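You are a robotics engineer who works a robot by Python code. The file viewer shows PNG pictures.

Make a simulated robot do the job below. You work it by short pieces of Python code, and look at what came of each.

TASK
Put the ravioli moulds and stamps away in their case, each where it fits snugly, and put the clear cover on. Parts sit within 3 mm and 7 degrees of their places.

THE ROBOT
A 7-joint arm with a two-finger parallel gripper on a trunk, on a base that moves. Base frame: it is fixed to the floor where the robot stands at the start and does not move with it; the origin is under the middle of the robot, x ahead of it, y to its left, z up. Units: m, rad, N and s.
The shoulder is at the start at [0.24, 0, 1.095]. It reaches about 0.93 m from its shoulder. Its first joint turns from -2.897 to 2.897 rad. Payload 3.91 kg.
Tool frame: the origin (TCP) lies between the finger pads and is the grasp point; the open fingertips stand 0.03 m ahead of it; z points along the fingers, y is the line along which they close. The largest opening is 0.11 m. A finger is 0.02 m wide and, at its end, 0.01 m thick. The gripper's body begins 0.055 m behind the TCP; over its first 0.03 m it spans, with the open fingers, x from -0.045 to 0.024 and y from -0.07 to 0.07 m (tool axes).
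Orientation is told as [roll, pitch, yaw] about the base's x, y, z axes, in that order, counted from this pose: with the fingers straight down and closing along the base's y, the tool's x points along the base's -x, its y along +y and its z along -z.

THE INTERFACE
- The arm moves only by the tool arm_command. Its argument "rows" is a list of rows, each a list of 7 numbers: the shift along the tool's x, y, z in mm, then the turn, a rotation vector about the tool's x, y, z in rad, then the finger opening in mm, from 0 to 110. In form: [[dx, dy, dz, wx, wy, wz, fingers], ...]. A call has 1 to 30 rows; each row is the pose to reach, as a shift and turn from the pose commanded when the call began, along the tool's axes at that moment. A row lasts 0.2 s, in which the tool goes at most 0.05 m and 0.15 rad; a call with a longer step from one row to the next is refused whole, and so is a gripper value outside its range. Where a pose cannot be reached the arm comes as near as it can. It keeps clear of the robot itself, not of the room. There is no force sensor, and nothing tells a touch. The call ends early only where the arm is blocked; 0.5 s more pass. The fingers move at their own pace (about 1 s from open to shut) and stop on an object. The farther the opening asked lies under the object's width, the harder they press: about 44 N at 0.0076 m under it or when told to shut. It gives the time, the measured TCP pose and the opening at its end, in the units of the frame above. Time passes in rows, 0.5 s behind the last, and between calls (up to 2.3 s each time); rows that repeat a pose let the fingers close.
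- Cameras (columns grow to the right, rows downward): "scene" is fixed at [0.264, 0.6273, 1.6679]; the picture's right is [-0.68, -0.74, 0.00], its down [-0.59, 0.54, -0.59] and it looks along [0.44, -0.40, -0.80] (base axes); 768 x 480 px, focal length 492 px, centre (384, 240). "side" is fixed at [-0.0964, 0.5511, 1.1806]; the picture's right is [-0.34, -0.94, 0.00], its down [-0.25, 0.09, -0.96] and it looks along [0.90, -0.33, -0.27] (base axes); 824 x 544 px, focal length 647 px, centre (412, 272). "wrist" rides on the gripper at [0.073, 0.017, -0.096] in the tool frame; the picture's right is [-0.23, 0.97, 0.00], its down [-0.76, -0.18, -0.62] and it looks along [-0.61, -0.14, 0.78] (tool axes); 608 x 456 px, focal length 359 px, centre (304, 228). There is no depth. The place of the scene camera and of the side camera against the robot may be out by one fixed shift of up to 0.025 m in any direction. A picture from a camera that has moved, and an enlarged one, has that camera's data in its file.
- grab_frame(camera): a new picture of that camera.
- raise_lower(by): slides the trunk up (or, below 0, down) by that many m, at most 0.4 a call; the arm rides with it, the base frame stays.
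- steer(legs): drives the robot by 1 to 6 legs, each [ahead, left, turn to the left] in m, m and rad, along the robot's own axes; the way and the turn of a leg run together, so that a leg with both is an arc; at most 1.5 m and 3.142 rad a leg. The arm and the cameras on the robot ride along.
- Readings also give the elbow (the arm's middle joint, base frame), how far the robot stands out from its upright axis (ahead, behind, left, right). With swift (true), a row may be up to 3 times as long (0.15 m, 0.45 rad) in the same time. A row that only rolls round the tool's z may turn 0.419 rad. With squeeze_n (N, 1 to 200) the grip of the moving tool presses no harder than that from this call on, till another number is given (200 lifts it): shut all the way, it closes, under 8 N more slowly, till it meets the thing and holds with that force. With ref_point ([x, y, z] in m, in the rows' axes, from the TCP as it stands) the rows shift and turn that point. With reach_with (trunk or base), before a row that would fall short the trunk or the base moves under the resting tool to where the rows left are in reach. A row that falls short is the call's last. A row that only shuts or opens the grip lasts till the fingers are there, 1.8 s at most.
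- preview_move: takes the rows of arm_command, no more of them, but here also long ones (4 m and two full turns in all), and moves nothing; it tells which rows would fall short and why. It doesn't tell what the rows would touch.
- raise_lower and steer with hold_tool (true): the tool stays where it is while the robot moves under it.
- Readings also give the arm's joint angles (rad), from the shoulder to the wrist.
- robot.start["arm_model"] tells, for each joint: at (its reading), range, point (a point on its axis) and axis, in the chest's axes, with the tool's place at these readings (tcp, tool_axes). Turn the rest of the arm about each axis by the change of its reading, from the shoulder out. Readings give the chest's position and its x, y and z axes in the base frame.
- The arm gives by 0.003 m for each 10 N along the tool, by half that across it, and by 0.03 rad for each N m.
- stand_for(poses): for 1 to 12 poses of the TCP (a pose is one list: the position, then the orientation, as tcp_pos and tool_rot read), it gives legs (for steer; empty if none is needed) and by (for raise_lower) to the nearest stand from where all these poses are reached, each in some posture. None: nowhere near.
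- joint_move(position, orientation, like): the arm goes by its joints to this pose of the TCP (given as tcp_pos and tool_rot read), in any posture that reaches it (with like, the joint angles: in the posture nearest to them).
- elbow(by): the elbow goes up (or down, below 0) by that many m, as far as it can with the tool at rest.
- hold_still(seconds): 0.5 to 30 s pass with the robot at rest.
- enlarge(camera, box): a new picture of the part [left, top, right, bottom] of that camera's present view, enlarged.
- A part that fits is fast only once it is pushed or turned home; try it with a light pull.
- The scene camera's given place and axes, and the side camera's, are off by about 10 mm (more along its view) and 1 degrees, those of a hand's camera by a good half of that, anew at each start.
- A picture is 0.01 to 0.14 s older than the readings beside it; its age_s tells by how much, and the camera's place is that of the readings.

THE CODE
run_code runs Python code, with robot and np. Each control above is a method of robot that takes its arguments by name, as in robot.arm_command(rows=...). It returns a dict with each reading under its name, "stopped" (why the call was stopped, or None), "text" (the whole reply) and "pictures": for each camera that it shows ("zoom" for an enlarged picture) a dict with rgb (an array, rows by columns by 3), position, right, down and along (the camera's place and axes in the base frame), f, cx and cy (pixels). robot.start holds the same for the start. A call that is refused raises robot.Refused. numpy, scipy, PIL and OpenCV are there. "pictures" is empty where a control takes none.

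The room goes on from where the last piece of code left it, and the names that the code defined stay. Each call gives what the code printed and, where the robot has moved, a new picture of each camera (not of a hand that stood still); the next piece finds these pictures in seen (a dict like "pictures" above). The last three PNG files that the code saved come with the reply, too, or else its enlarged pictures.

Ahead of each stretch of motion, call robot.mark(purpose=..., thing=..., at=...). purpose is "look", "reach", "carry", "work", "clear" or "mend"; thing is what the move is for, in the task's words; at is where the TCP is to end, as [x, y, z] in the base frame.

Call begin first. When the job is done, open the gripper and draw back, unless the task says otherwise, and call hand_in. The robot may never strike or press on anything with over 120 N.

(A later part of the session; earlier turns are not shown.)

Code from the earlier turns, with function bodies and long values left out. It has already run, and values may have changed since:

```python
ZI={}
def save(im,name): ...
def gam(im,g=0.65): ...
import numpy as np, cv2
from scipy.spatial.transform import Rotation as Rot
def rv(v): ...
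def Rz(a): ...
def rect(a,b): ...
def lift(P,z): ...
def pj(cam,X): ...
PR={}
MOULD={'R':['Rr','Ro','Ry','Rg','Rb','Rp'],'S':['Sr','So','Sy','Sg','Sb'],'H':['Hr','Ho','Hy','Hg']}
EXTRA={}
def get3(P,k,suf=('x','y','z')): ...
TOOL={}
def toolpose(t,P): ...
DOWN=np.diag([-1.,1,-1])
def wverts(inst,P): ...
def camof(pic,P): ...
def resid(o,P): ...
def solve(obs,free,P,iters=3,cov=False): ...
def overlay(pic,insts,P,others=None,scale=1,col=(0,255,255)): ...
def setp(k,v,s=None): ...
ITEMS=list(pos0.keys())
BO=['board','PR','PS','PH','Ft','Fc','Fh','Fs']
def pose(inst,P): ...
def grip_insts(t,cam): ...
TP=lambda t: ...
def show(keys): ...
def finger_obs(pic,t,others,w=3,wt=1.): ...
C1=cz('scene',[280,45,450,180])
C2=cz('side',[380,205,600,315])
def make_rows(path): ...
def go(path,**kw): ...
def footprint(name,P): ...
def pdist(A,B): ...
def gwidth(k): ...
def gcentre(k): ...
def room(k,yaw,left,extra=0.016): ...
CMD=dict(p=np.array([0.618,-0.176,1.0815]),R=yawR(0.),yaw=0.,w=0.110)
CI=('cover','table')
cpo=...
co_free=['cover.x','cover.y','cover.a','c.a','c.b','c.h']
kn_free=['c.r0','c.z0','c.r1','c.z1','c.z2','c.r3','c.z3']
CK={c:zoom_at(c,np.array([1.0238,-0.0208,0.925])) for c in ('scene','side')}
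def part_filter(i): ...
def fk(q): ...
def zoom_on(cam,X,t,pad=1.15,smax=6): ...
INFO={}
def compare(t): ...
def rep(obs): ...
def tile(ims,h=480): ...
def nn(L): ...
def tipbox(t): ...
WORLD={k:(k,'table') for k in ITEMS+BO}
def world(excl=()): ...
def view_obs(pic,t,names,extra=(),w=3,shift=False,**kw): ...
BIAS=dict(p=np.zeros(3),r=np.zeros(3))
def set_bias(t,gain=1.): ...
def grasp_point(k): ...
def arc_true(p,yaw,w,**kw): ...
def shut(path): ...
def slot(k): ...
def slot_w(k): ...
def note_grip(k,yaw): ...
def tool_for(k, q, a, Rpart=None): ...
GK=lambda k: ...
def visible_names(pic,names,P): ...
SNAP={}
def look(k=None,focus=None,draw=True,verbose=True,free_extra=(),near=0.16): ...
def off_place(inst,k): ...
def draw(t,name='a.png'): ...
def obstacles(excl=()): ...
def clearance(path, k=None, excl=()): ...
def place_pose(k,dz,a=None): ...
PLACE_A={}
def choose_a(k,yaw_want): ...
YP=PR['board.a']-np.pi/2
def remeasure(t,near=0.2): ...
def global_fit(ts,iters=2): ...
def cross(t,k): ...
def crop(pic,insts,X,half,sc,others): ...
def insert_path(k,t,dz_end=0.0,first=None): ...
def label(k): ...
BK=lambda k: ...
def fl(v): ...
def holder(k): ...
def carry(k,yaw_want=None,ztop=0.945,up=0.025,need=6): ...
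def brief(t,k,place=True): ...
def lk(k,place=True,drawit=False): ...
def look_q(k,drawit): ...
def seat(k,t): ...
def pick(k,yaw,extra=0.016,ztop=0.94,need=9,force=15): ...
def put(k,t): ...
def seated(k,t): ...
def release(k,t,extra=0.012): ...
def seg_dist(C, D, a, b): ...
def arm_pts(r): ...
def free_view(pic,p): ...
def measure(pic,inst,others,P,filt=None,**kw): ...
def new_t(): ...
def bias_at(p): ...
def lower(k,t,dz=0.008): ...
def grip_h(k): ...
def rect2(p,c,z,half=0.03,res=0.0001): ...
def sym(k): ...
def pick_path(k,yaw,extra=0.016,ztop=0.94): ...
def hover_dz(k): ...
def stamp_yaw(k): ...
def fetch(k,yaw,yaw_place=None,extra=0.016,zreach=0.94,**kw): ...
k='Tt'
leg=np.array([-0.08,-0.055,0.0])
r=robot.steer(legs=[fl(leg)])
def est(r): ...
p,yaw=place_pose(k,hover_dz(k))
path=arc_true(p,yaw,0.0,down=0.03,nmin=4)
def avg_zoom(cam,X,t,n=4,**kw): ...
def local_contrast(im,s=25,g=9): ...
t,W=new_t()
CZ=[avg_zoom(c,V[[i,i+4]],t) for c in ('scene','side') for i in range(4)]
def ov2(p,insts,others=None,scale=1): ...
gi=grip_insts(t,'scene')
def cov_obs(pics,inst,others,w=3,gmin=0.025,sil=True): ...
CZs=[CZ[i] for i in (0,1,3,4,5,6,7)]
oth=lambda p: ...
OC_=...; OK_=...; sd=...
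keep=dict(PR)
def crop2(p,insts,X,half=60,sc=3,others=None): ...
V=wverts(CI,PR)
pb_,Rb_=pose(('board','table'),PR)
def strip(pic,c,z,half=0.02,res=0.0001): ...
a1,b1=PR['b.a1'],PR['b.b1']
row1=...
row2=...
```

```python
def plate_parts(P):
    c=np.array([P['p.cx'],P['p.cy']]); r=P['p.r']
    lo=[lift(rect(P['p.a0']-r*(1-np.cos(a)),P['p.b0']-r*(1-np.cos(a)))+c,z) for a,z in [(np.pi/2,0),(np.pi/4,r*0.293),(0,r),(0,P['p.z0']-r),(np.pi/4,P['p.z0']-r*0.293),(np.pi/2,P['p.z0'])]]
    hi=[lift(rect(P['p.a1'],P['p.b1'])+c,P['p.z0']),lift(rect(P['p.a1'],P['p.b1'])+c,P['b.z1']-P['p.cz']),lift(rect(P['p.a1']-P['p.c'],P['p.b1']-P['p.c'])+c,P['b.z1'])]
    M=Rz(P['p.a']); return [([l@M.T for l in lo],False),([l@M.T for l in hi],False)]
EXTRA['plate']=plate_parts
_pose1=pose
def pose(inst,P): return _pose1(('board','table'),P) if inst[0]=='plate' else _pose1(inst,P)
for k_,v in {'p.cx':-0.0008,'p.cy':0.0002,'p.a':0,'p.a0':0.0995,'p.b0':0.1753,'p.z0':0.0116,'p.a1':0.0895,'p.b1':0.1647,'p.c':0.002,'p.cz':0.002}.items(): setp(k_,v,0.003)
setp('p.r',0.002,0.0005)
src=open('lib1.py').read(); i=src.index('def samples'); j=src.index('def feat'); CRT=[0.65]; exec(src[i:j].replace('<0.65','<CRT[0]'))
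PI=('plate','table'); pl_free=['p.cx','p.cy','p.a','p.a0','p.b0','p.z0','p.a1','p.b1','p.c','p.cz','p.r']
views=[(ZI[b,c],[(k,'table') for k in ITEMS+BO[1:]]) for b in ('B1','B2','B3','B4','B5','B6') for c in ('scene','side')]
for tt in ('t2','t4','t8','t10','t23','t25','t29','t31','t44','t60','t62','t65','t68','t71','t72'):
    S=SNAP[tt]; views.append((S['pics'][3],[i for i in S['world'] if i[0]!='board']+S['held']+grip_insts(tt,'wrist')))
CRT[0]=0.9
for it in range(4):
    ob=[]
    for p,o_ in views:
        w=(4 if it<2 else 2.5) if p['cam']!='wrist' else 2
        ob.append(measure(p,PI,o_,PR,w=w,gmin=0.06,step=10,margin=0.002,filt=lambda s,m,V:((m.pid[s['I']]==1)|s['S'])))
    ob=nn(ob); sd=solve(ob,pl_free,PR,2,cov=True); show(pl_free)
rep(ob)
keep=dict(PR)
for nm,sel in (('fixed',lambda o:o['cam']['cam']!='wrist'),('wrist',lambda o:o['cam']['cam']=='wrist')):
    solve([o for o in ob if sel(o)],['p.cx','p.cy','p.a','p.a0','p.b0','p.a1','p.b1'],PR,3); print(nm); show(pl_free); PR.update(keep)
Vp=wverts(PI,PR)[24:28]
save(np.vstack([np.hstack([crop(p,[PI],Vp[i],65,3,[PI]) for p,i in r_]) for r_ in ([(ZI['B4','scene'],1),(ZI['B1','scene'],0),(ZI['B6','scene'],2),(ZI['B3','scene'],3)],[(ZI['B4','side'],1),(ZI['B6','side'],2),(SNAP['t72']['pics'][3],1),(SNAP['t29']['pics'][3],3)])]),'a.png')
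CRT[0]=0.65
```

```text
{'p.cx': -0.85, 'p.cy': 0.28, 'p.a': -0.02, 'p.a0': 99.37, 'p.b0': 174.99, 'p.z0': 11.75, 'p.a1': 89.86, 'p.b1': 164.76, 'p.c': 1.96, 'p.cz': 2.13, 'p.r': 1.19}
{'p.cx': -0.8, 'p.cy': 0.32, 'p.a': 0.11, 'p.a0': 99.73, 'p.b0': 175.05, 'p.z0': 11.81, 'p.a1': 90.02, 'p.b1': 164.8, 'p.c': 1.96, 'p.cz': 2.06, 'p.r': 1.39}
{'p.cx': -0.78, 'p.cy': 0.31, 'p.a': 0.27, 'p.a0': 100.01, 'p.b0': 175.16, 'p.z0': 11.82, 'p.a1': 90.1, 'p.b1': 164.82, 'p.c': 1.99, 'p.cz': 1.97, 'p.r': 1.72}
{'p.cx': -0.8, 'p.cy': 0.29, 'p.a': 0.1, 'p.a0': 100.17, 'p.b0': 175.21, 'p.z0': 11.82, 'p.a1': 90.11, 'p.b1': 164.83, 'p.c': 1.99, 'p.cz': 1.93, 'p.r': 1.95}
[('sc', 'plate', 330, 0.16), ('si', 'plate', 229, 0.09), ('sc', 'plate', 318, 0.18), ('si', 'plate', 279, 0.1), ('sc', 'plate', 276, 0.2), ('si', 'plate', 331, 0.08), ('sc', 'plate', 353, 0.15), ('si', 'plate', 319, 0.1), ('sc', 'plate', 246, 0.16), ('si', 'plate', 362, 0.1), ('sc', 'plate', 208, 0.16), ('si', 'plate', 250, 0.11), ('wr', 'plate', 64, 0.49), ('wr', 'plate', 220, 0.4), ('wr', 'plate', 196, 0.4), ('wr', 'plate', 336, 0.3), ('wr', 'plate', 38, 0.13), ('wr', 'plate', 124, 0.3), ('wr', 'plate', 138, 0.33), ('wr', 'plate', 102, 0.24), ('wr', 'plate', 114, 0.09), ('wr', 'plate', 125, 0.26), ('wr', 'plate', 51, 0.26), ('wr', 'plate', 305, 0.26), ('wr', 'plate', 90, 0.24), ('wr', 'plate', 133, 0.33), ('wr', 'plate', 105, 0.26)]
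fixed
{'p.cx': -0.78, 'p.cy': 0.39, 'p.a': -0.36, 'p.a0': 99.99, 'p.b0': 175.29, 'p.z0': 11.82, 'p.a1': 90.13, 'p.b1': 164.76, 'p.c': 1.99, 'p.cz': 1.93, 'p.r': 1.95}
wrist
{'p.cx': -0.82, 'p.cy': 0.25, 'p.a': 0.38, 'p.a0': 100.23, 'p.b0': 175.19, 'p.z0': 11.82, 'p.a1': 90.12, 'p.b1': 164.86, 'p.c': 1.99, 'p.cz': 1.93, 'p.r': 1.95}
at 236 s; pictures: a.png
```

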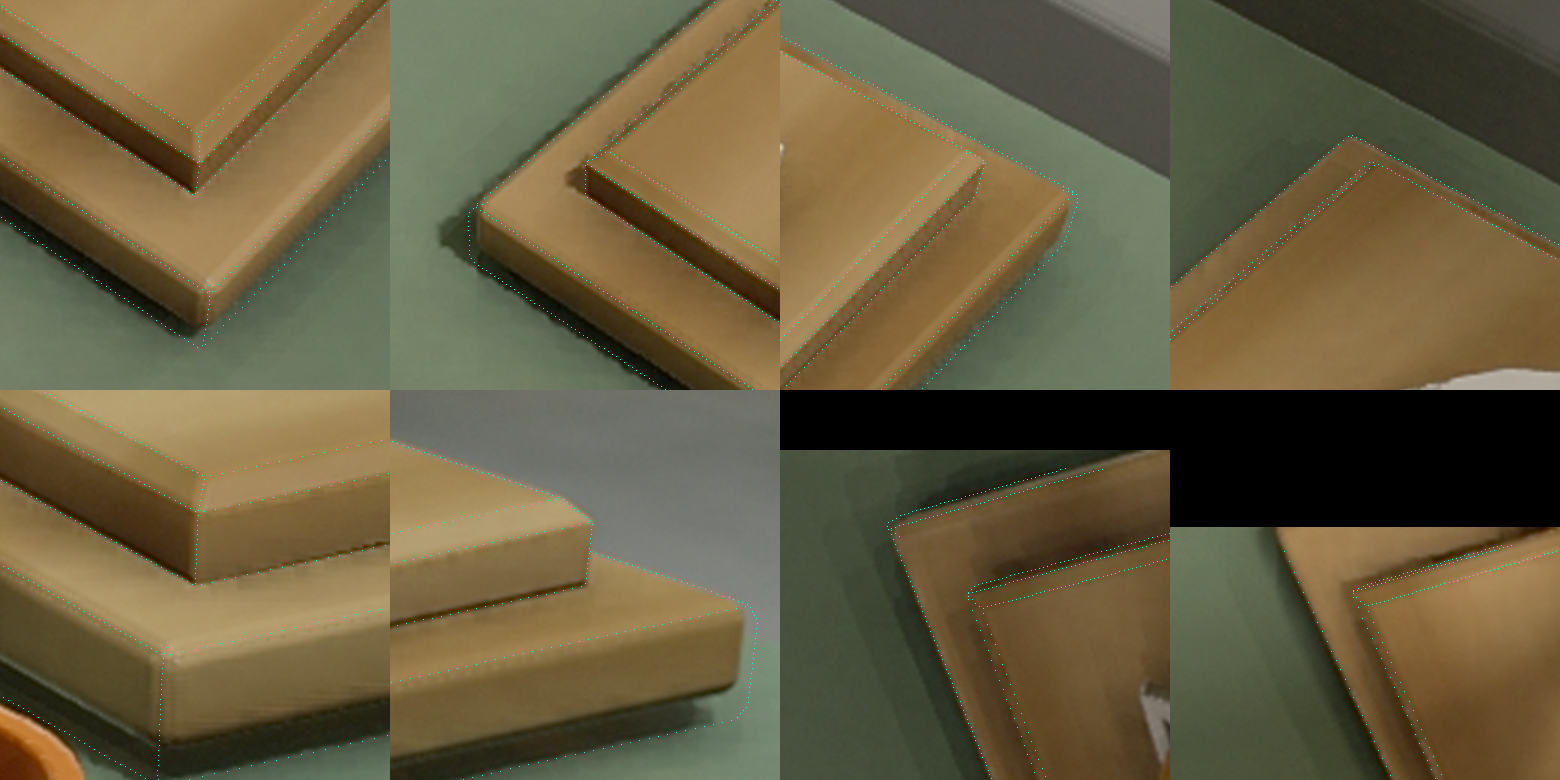

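```python
def grip_h(k): return 0.079 if k=='cover' else 0.030 if k[0]=='T' else 0.010
_slot0=slot
def slot(k): return np.array([PR['p.cx'],PR['p.cy'],PR['p.z0']]) if k=='cover' else _slot0(k)
k='cover'; yc=YP+PR['cover.a']-PR['board.a']
BIAS.update(dict(p=np.array([-0.0004,-0.0004,-0.0003]),r=np.array([-0.001,0.004,-0.005])))
path=shut(arc_true(grasp_point(k),yc,gwidth(k)+0.018,ztop=0.972,up=0.003,down=0.026,wwin=(0.12,0.7))); c=clearance(path[:-1])
print(np.round([q[0] for q in path],3),c,robot.preview_move(rows=make_rows(path))['text'])
assert all(d>=5 for d in c.values())
robot.mark(purpose='reach',thing='clear cover',at=fl(grasp_point(k)))
r=go(path,squeeze_n=40); note_grip(k,yc); print(r['gripper_width'],gwidth(k))
tv,W=new_t()
def check_parts(t,extra=()):
    res={}; pics={}
    for h in ('PR','PS','PH','Ft','Fc','Fh','Fs'):
        names=MOULD[h[1]] if h[0]=='P' else ['T'+h[1]]
        X=np.vstack([wverts(WORLD[n],PR) for n in names]); pp=[zoom_on(c,X,t) for c in ('scene','side')]; pics[h]=pp
        for it in range(2):
            ob=nn([measure(p,WORLD[n],world()+grip_insts(t,'scene')+list(extra),PR,w=2.5,step=4) for p in pp for n in names])
            solve(ob,[x for n in names for x in BK(n) if not (n[0]=='R' and x.endswith('.a'))],PR,2)
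        for n in names: print(n,*off_place(WORLD[n],n),[len(o['t']) for o in ob if o['inst'][0]==n])
    return pics
PP=check_parts(tv)
pb1=zoom_on('side',wverts(('board','table'),PR),tv); pb2=zoom_on('scene',wverts(('board','table'),PR),tv)
save(gam(pb1['rgb']),'a.png'); save(gam(pb2['rgb']),'b.png')
```

```text
[[ 0.679  0.084  0.945]
 [ 0.702  0.078  0.966]
 [ 0.743  0.065  0.972]
 [ 0.785  0.053  0.972]
 [ 0.827  0.041  0.972]
 [ 0.869  0.028  0.972]
 [ 0.911  0.016  0.972]
 [ 0.953  0.003  0.97 ]
 [ 0.981 -0.005  0.955]
 [ 0.981 -0.005  0.935]
 [ 0.981 -0.005  0.929]
 [ 0.981 -0.005  0.929]] {'cover': 5.2, 'Tt': 13.4} every row is in reach
t=239.1 rows 12 stopped None tcp [0.9809, -0.0069, 0.9282] err mm [-0.1 -1.8 -0.8] rot [ -2.    3.9 -11. ] w 0.0307 q [0.62, 1.637, -1.555, 1.068, -1.52, 1.618, -1.267]
0.0307 0.031458261808627784
Rr [0.82 0.44 0.14] turn deg 0.0 tilt deg [-0.4  -0.64] [113, 108]
Ro [ 0.39 -0.56  0.4 ] turn deg 0.0 tilt deg [-0.18  0.09] [115, 105]
Ry [ 0.33 -0.76  0.42] turn deg 0.0 tilt deg [-0.28  0.19] [141, 127]
Rg [-0.42  0.15  0.16] turn deg 0.0 tilt deg [ 0.15 -0.34] [158, 150]
Rb [-0.4   0.42  0.22] turn deg 0.0 tilt deg [ 0.24 -0.26] [184, 118]
Rp [ 0.16 -0.59  0.24] turn deg 0.0 tilt deg [-0.11  0.09] [314, 236]
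Sr [-1.    0.61  0.34] turn deg -0.02 tilt deg [ 0.71 -0.22] [147, 166]
So [-0.32 -0.54  0.39] turn deg 0.47 tilt deg [-0.33 -0.04] [152, 139]
Sy [ 0.44 -0.63  0.36] turn deg 0.4 tilt deg [-0.54  0.2 ] [165, 166]
Sg [-0.74 -0.04  0.09] turn deg -0.13 tilt deg [ 0.06 -0.45] [170, 143]
Sb [ 0.16 -0.58  0.21] turn deg -0.11 tilt deg [-0.14 -0.07] [323, 247]
Hr [-0.12  0.06  0.18] turn deg 0.48 tilt deg [ 1.12 -0.68] [130, 152]
Ho [-0.02 -0.26  0.21] turn deg 0.72 tilt deg [-0.03 -0.05] [118, 130]
Hy [-0.12  0.18  0.09] turn deg 0.33 tilt deg [ 0.09 -0.12] [148, 127]
Hg [-0.   -0.44  0.18] turn deg 0.38 tilt deg [-0.35 -0.13] [270, 226]
Tt [0.16 0.06 0.32] turn deg 0.05 tilt deg [-0.2  -0.64] [153, 206]
Tc [-0.29  1.06  0.24] turn deg 0.94 tilt deg [-0.39 -0.15] [137, 197]
Th [-0.78  0.31  0.26] turn deg 0.81 tilt deg [ 0.25 -0.37] [139, 196]
Ts [-0.43  0.65  0.06] turn deg -0.19 tilt deg [0.08 0.12] [139, 206]
at 239 s; pictures: scene, wrist, side, a.png, b.png
```

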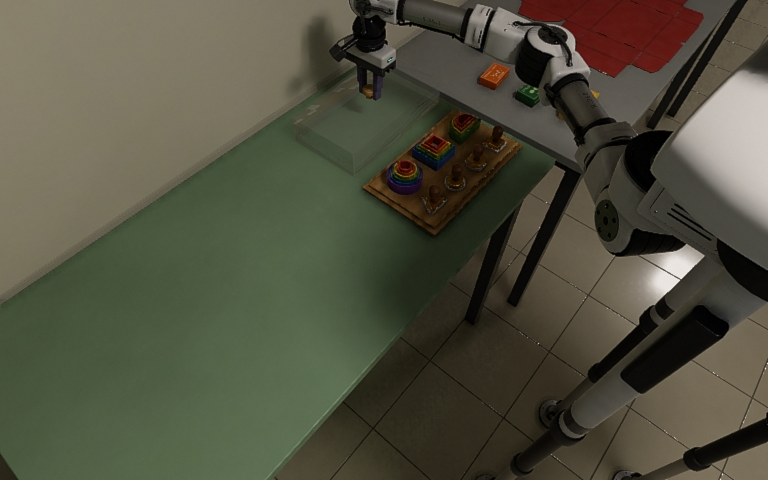

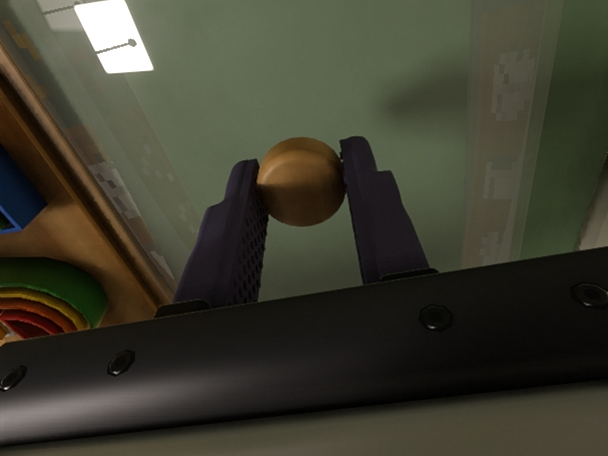

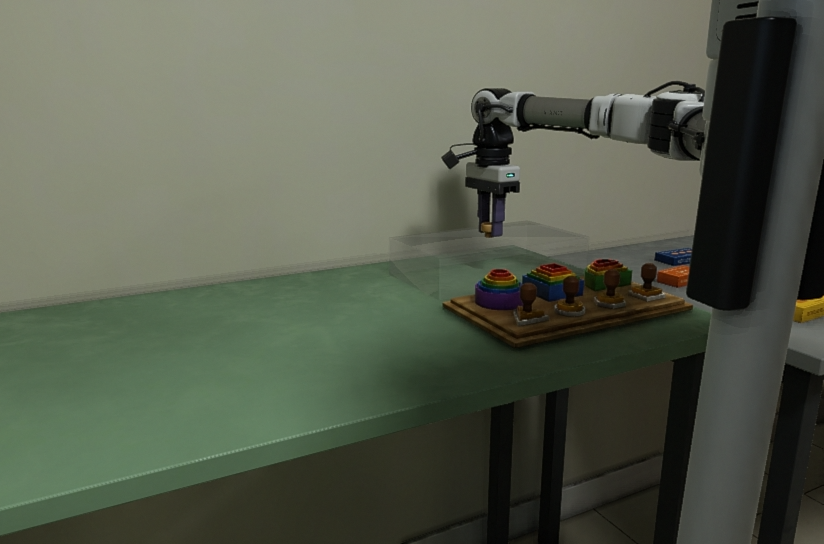

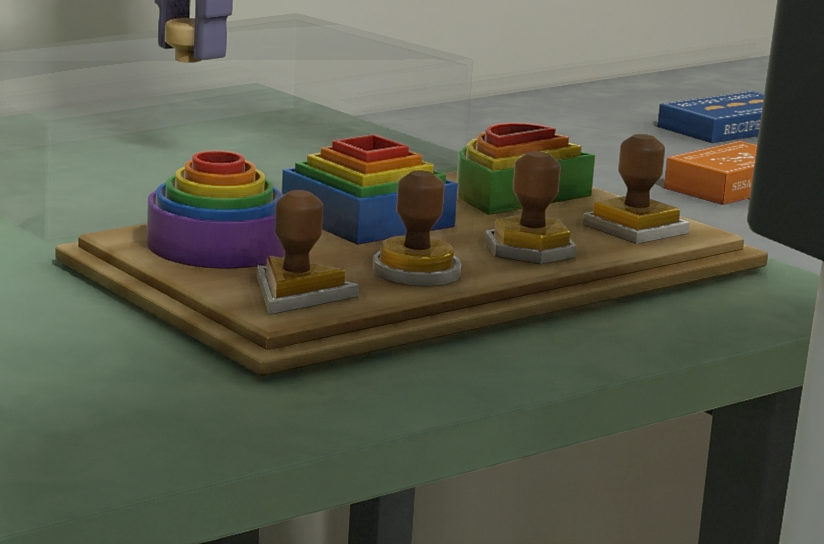

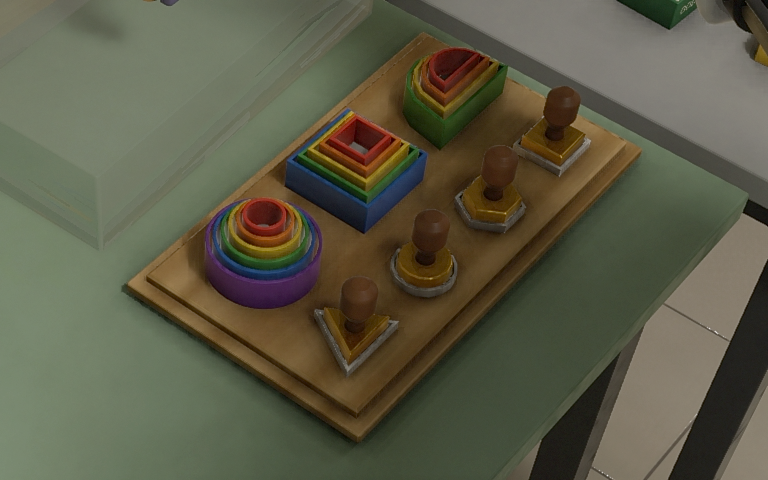

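```python
FC=('cover',('free','fc')); FCK=['fc.'+a for a in ('x','y','z','rx','ry','a')]
def set_fc(q,Q):
    z=Q[:,2]; v=np.cross([0,0,1.],z); M=rv(v).T@Q
    for a,x,s in zip(FCK,[*q,v[0],v[1],np.arctan2(M[1,0],M[0,0])],[0.004,0.004,0.004,0.015,0.015,0.015]): setp(a,x,s)
def cover_in_tool(t):
    q,Q=pose(FC,PR); p,R=toolpose(t,PR); M=(R@DOWN).T@Q; v=np.cross([0,0,1.],M[:,2]); N=rv(v).T@M
    a=np.arctan2(N[1,0],N[0,0])
    for n,x in zip(GK('cover'),[*(R.T@(q-p)),v[0],v[1],a]): PR[n]=float(x)
def look_cover(held=True,n=3):
    t,W=new_t(); pc,Rc=INFO[t]['cmd']; pm=(INFO[t]['read'][0]+INFO[t]['cam'][0]+INFO[t]['fk'][0])/3
    TOOL[t]=(pm,Rot.from_matrix([INFO[t]['read'][1],INFO[t]['cam'][1],INFO[t]['fk'][1]]).mean().as_matrix())
    if held: set_fc(*pose(('cover',('tool',t,'gcover')),PR))
    V=wverts(FC,PR); gi=grip_insts(t,'scene')
    kp=[zoom_on(c,V[8:] if not held else np.vstack([V[8:],tipbox(t)]),t) for c in ('scene','side')]
    cz_={(c,i):avg_zoom(c,V[[i,i+4]],t,n=n) for c in ('scene','side') for i in range(4)}
    pics=list(cz_.values()); kn=part_filter(1)
    def knob_obs(w): return nn([measure(p,FC,gi,PR,w=w,step=3,filt=lambda s,m,V:(m.pid[s['I']]==1)&s['S']) for p in kp])
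    for w in (8,5,3):
        ob=knob_obs(w)
        for o in ob:o['sig']*=w/3
        solve(ob,FCK[:3],PR,2)
    okn=knob_obs(3); best=None; start=dict(PR)
    def top_or_side(s,m,V): return (m.pid[s['I']]==0)&s['S']
    def box_obs(w): return nn([measure(p,FC,gi,PR,w=w,gmin=0.025,step=6,filt=top_or_side,wt=2.,margin=0.003) for p in pics])
    cands=[]
    for da,drx in ((0,0),(0.008,0),(-0.008,0),(0,0.008),(0,-0.008)):
        PR.update(start); PR['fc.a']+=da; PR['fc.rx']+=drx; solve(okn,FCK[:3],PR,1)
        for w in (5,4,3,2.5):
            ob=box_obs(w)
            for o in ob: o['w']=np.full(len(o['t']),0.6)/o['sig']
            solve(ob+okn,FCK,PR,2)
        sc=sum(int((np.abs(resid(o,PR))<0.8).sum()) for o in ob); cands.append((sc,{k:PR[k] for k in FCK},ob))
    print('  starts',[(c[0],round(np.degrees(c[1]['fc.a']),2)) for c in cands])
    sc,pp,ob=max(cands,key=lambda c:c[0]); PR.update(pp); rep(okn+ob)
    if held:
        for w in (5,3): solve(sum([finger_obs(p,t,[FC],w=w) for p in kp],[]),TP(t),PR,2)
        cover_in_tool(t); print('  in hand',np.round([PR[x]*1000 for x in GK('cover')[:5]],1),round(np.degrees(PR['gcover.a']),2)); compare(t)
    SNAP[t]=dict(held=[FC],obs=ob+okn,cz=cz_,kp=kp)
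    print('  cover',np.round(get3(PR,'fc'),4),'off place',*off_place(FC,'cover'))
    V=wverts(FC,PR)
    save(np.vstack([np.hstack([crop2(cz_[c,i%4],[FC],V[i],half=60,sc=3) for c,i in r_]) for r_ in ([('scene',0),('scene',4),('scene',1),('scene',6)],[('scene',7),('scene',2),('side',4),('side',0)],[('side',1),('side',6),('side',2),('side',7)])]),'a.png')
    return t
t=look_cover()
```

```text
starts [(981, np.float64(8.69)), (977, np.float64(8.69)), (982, np.float64(8.69)), (982, np.float64(8.69)), (964, np.float64(8.69))]
[('sc', 'cover', 115, 0.33), ('si', 'cover', 73, 0.28), ('sc', 'cover', 117, 0.05), ('sc', 'cover', 157, 0.06), ('sc', 'cover', 114, 0.13), ('sc', 'cover', 112, 0.2), ('si', 'cover', 169, 0.08), ('si', 'cover', 164, 0.11), ('si', 'cover', 150, 0.08), ('si', 'cover', 167, 0.08)]
  in hand [  2.4  -0.6 108.9  -1.8  -2.7] 90.34
  t76 read - cmd [-0.05 -1.85 -0.82] [ -2.    3.9 -11. ]
  t76 cam - cmd [-0.28 -1.48 -0.86] [ -0.4   4.8 -11.5]
  t76 fk - cmd [-0.81 -2.22  0.83] [ -1.2   5.4 -10.9]
  t76 vis - cmd [-0.9  -3.11 -0.44] [  2.4   2.5 -11.1]
  cover [ 0.9793 -0.0055  0.8197] off place [237.67  -7.06 -11.82] turn deg 1.95 tilt deg [-0.01 -0.02]
at 239 s; pictures: a.png
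```

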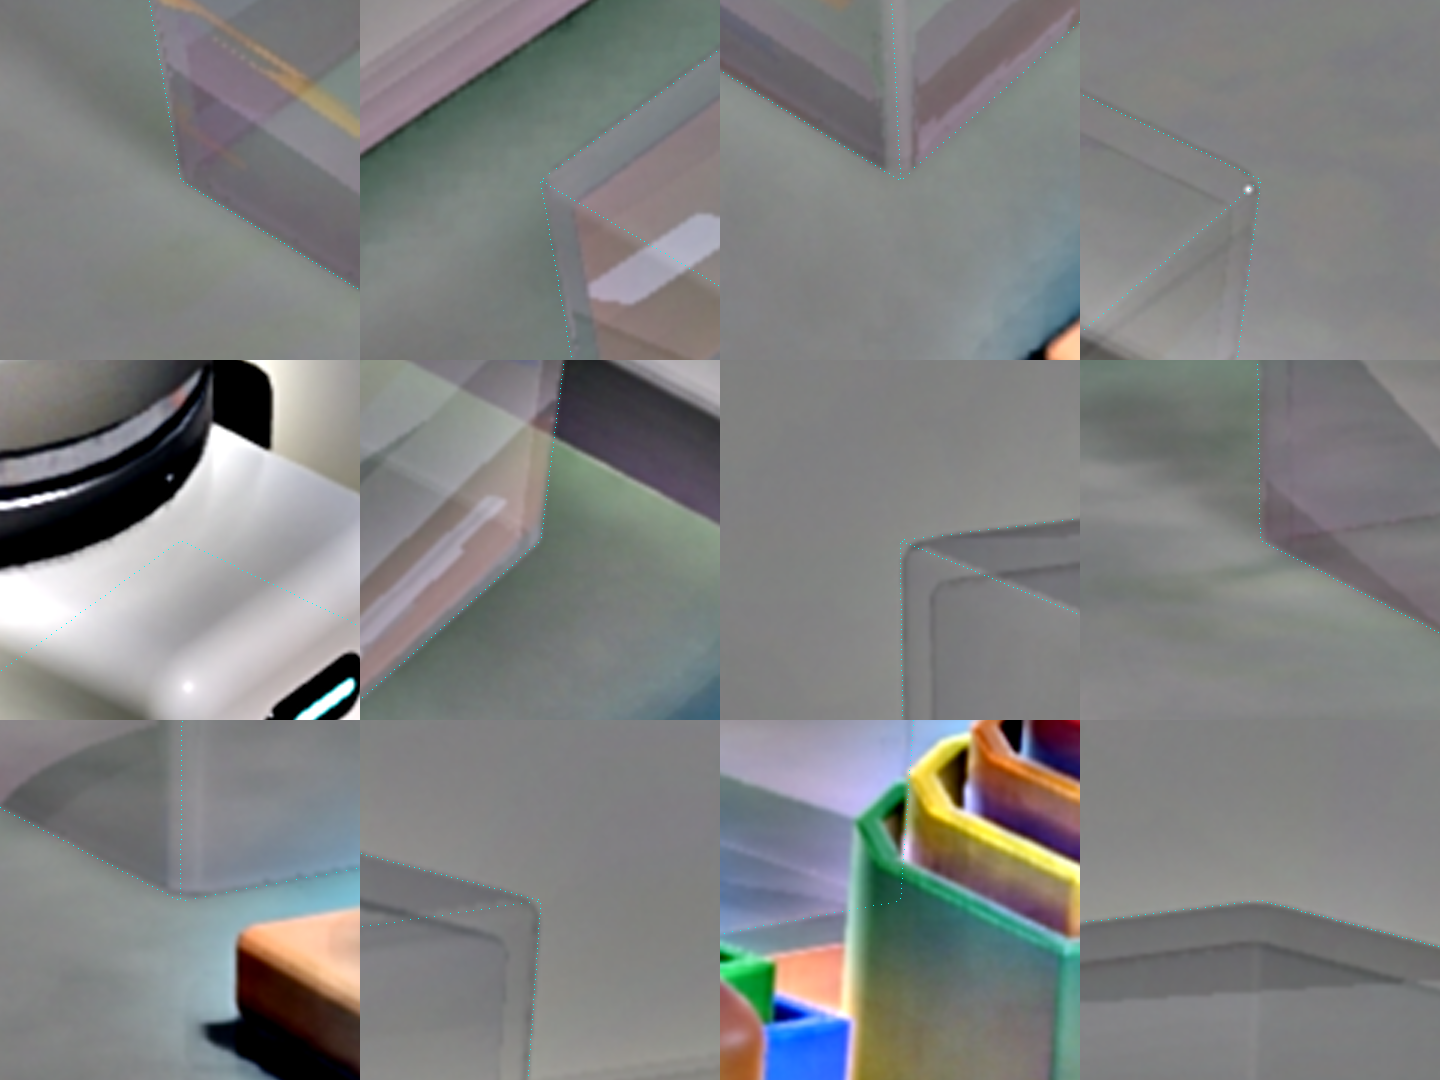

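```python
k='cover'; PLACE_A[k]=PR['board.a']
BIAS.update(dict(p=np.array([-0.0008,0.0,-0.0008]),r=np.array([-0.001,0.005,-0.008])))
p,yaw=place_pose(k,0.018); zt=0.918+PR['gcover.z']
path=arc_true(p,yaw,0.0,ztop=zt,up=0.07,down=0.058,nmin=17)
gz=PR['gcover.z']
print(np.degrees(yaw),np.round([np.r_[q[0][:2]-p[:2],q[0][2]-gz] for q in path],3),robot.preview_move(rows=make_rows(path))['text'])
for q in path:
    if 0.015<q[0][0]-p[0]<0.185: assert q[0][2]-gz>0.905
robot.mark(purpose='carry',thing='clear cover',at=fl(place_pose(k,0)[0]))
r=go(path); t=look_cover()
```

```text
-83.60378072318352 [[0.238 0.024 0.828]
 [0.238 0.024 0.848]
 [0.238 0.024 0.874]
 [0.235 0.023 0.9  ]
 [0.213 0.021 0.913]
 [0.187 0.019 0.917]
 [0.161 0.016 0.918]
 [0.135 0.013 0.918]
 [0.109 0.011 0.918]
 [0.082 0.008 0.918]
 [0.056 0.006 0.918]
 [0.03  0.003 0.917]
 [0.004 0.    0.912]
 [0.001 0.    0.887]
 [0.001 0.    0.866]
 [0.001 0.    0.854]
 [0.001 0.    0.85 ]] every row is in reach
t=242.9 rows 17 stopped None tcp [0.7448, -0.0281, 0.9602] err mm [0.7 0.6 1. ] rot [ 2.1  4.4 -1.8] w 0.0307 q [1.232, 1.709, -1.452, 2.07, -1.391, 1.606, -0.84]
  starts [(807, np.float64(7.03)), (809, np.float64(7.03)), (807, np.float64(7.03)), (808, np.float64(7.03)), (637, np.float64(7.01))]
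[('sc', 'cover', 144, 0.34), ('si', 'cover', 107, 0.26), ('sc', 'cover', 113, 0.09), ('sc', 'cover', 141, 0.13), ('sc', 'cover', 106, 0.15), ('sc', 'cover', 67, 0.31), ('si', 'cover', 155, 0.1), ('si', 'cover', 137, 0.09), ('si', 'cover', 131, 0.1), ('si', 'cover', 107, 0.12)]
  in hand [  2.7  -1.4 108.7  -2.   -2.1] 90.31
  t77 read - cmd [0.73 0.59 1.  ] [ 2.1  4.4 -1.8]
  t77 cam - cmd [0.03 0.94 1.46] [ 3.6  5.  -1.7]
  t77 fk - cmd [-0.71 -0.83  1.  ] [ 1.5  5.  -0.7]
  t77 vis - cmd [-0.   -0.33  0.64] [ 4.4  3.2 -2.2]
  cover [ 0.7425 -0.0259  0.8511] off place [ 0.18  0.5  19.58] turn deg 0.3 tilt deg [-0.02 -0.18]
at 243 s; pictures: scene, wrist, side, a.png
```

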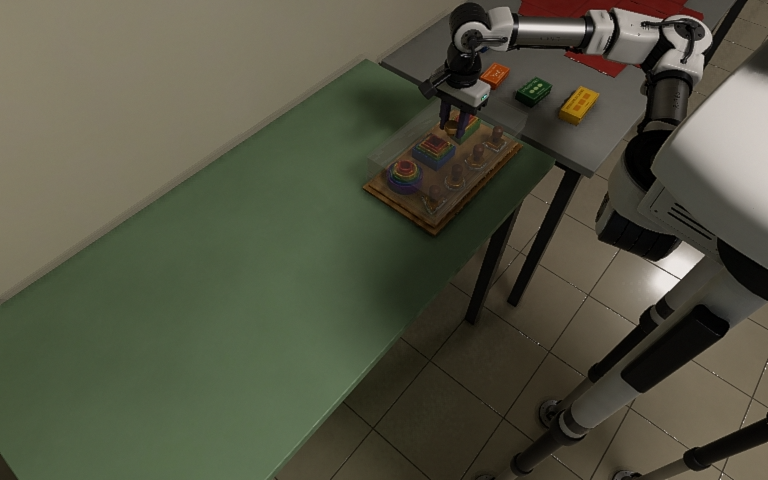

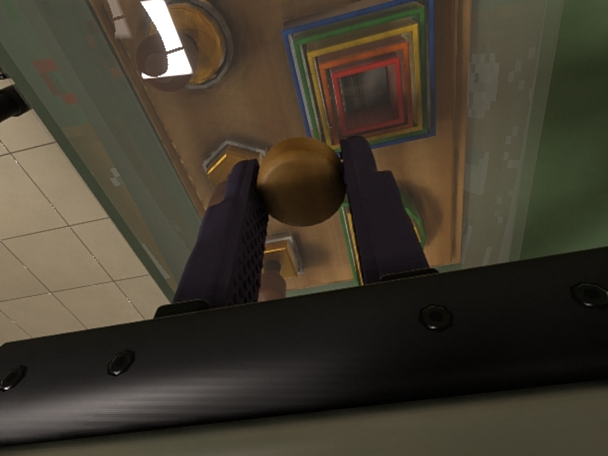

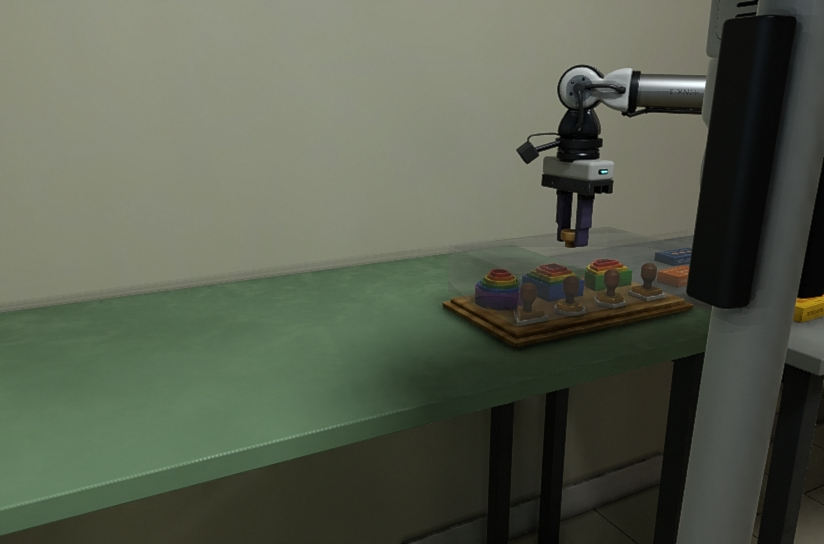

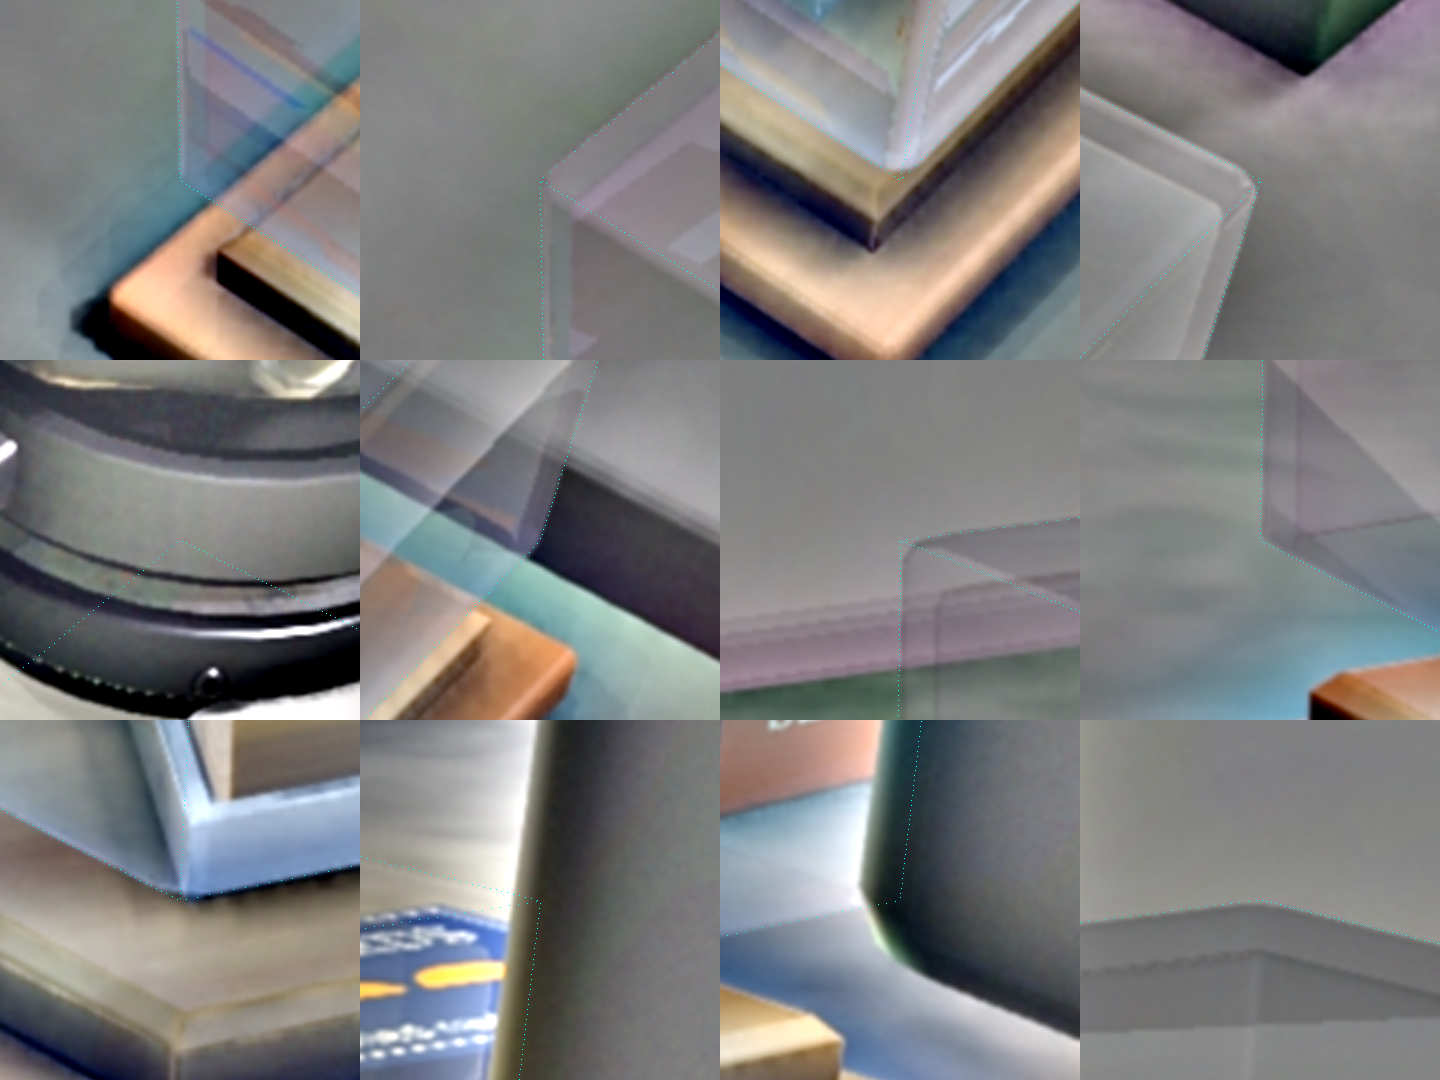

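```python
d,_,da,_,tl=off_place(FC,'cover'); dxy=-(Rz(PR['board.a'])@np.r_[d[:2],0])*0.001*0.7
p0=CMD['p']; R1=Rz(-np.radians(da)*0.7)@CMD['R']; H=d[2]/1000
path=[(p0+dxy-[0,0,z],R1,0.0) for z in (0.003,0.008,0.0115,0.015,0.018,H+0.001,H+0.003)]
r=go(path); t=look_cover()
```

```text
t=244.5 rows 7 stopped None tcp [0.7426, -0.0285, 0.9424] err mm [-1.4  0.6  5.8] rot [ 0.1  4.1 -6.2] w 0.0307 q [1.234, 1.688, -1.492, 2.08, -1.429, 1.581, -0.829]
  starts [(762, np.float64(6.56)), (762, np.float64(6.56)), (761, np.float64(6.56)), (377, np.float64(6.65)), (652, np.float64(6.52))]
[('sc', 'cover', 139, 0.33), ('si', 'cover', 116, 0.27), ('sc', 'cover', 114, 0.13), ('sc', 'cover', 141, 0.17), ('sc', 'cover', 106, 0.2), ('sc', 'cover', 66, 0.37), ('si', 'cover', 154, 0.09), ('si', 'cover', 140, 0.07), ('si', 'cover', 132, 0.13), ('si', 'cover', 104, 0.08)]
  in hand [  2.6  -0.7 108.8  -2.8  -3.4] 90.32
  t78 read - cmd [-1.39  0.55  5.78] [ 0.1  4.1 -6.2]
  t78 cam - cmd [-1.3   0.68  4.99] [ 1.6  4.7 -6.7]
  t78 fk - cmd [-1.15 -1.32  4.54] [ 0.6  4.8 -6.2]
  t78 vis - cmd [-1.5  -0.58  3.87] [ 2.3  3.5 -7. ]
  cover [ 0.7416 -0.0268  0.8317] off place [-0.82 -0.28  0.16] turn deg -0.18 tilt deg [0.05 0.02]
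at 245 s; pictures: scene, wrist, side, a.png
```

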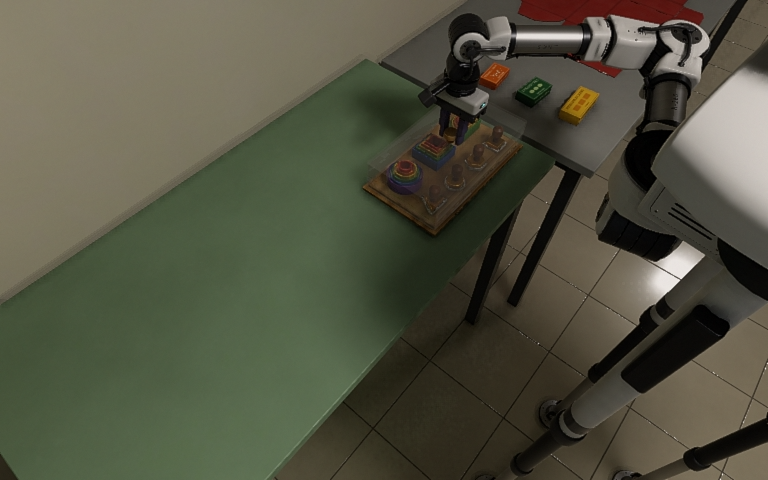

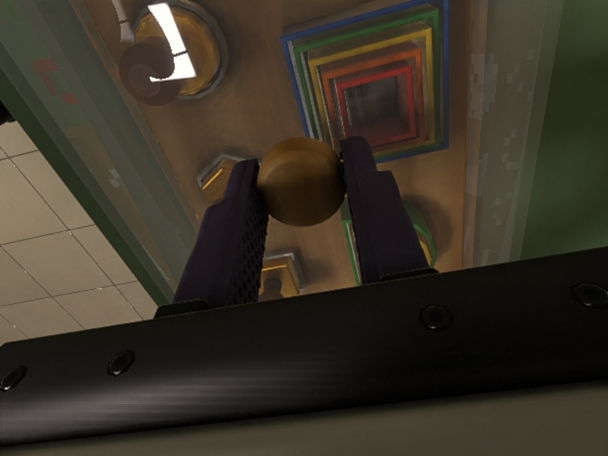

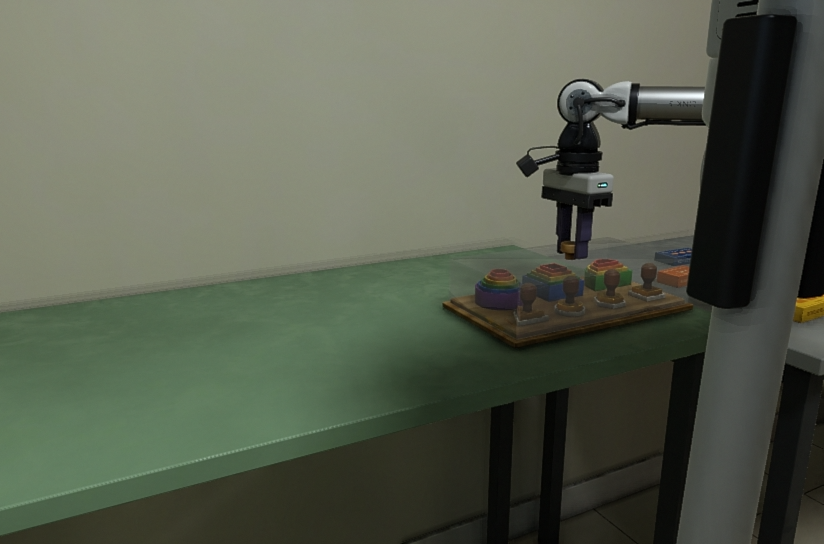

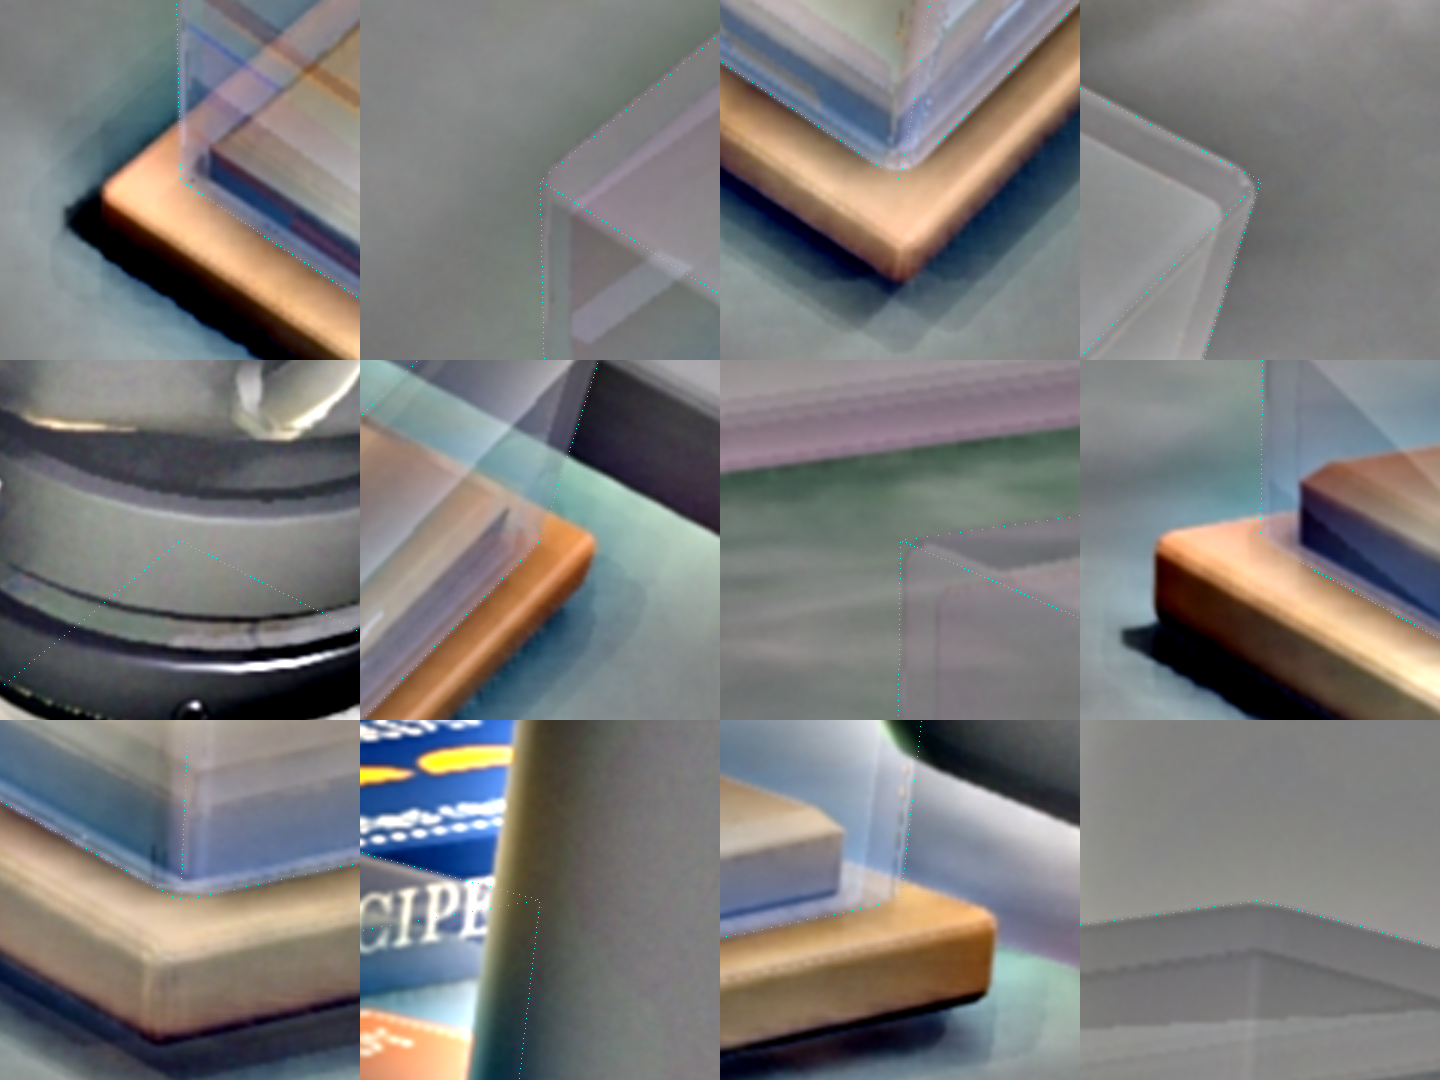

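```python
p0=CMD['p']+[0,0,0.003]; R0=CMD['R']; w=0.07
path=[(p0,R0,0.0),(p0,R0,w)]+[(p0+np.array(v),R0,w) for v in ([0,0,0.012],[0,0,0.042],[-0.012,0,0.078],[-0.035,0,0.108],[-0.052,0,0.122],[-0.056,0,0.125])]
print(robot.preview_move(rows=make_rows(path))['text'])
robot.mark(purpose='clear',thing='clear cover',at=fl(path[-1][0]))
r=go(path); t=look_cover(held=False)
PP=check_parts(t)
X=np.vstack([wverts(('board','table'),PR),wverts(FC,PR)])
save(gam(zoom_on('side',X,t)['rgb']),'b.png'); save(gam(zoom_on('scene',X,t)['rgb']),'c.png')
```

```text
every row is in reach
t=247.2 rows 8 stopped None tcp [0.6881, -0.0271, 1.0665] err mm [0.1 2.  1.9] rot [ 0.1  4.1 -6.2] w 0.07 q [1.339, 1.829, -1.189, 2.136, -1.141, 1.737, -0.796]
  starts [(848, np.float64(6.57)), (846, np.float64(6.57)), (848, np.float64(6.57)), (860, np.float64(6.58)), (851, np.float64(6.56))]
[('sc', 'cover', 189, 0.25), ('si', 'cover', 191, 0.26), ('sc', 'cover', 114, 0.21), ('sc', 'cover', 139, 0.23), ('sc', 'cover', 116, 0.23), ('sc', 'cover', 130, 0.29), ('si', 'cover', 152, 0.06), ('si', 'cover', 139, 0.06), ('si', 'cover', 133, 0.09), ('si', 'cover', 126, 0.05)]
  cover [ 0.7418 -0.0269  0.8316] off place [-0.71 -0.44  0.07] turn deg -0.16 tilt deg [-0.    0.02]
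Rr [0.35 0.52 0.46] turn deg 0.0 tilt deg [ 0.37 -0.14] [113, 118]
Ro [ 0.41 -0.57  0.47] turn deg 0.0 tilt deg [-0.41  0.24] [121, 104]
Ry [ 0.32 -0.72  0.46] turn deg 0.0 tilt deg [-0.42  0.22] [141, 127]
Rg [-0.28  0.06  0.18] turn deg 0.0 tilt deg [-0.04 -0.27] [157, 146]
Rb [-0.41  0.44  0.24] turn deg 0.0 tilt deg [ 0.11 -0.21] [185, 111]
Rp [ 0.15 -0.56  0.24] turn deg 0.0 tilt deg [-0.18  0.13] [314, 239]
Sr [-0.84  0.67  0.44] turn deg 0.02 tilt deg [ 0.28 -0.33] [140, 156]
So [-0.3  -0.59  0.4 ] turn deg 0.65 tilt deg [-0.42  0.08] [146, 123]
Sy [ 0.33 -0.59  0.34] turn deg 0.55 tilt deg [-0.52  0.21] [162, 160]
Sg [-0.59 -0.21  0.06] turn deg -0.13 tilt deg [-0.04 -0.29] [167, 148]
Sb [ 0.12 -0.58  0.14] turn deg -0.07 tilt deg [-0.14 -0.04] [323, 250]
Hr [ 0.21 -0.26  0.36] turn deg 0.03 tilt deg [ 0.03 -0.05] [129, 146]
Ho [ 0.16 -0.48  0.36] turn deg 0.44 tilt deg [-0.71  0.21] [124, 133]
Hy [-0.1   0.06  0.25] turn deg 0.31 tilt deg [-0.28 -0.01] [145, 129]
Hg [-0.01 -0.51  0.06] turn deg 0.32 tilt deg [-0.32 -0.15] [224, 208]
Tt [ 0.32 -0.08  0.23] turn deg 0.16 tilt deg [-0.26 -0.6 ] [148, 193]
Tc [-0.16  0.77  0.18] turn deg 0.93 tilt deg [-0.33  0.12] [136, 194]
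Th [-0.69 -0.01  0.05] turn deg 0.66 tilt deg [ 0.12 -0.49] [136, 203]
Ts [-0.34  0.64  0.07] turn deg -0.57 tilt deg [ 0.1  -0.15] [135, 195]
at 247 s; pictures: scene, wrist, side, a.png, b.png, c.png
```

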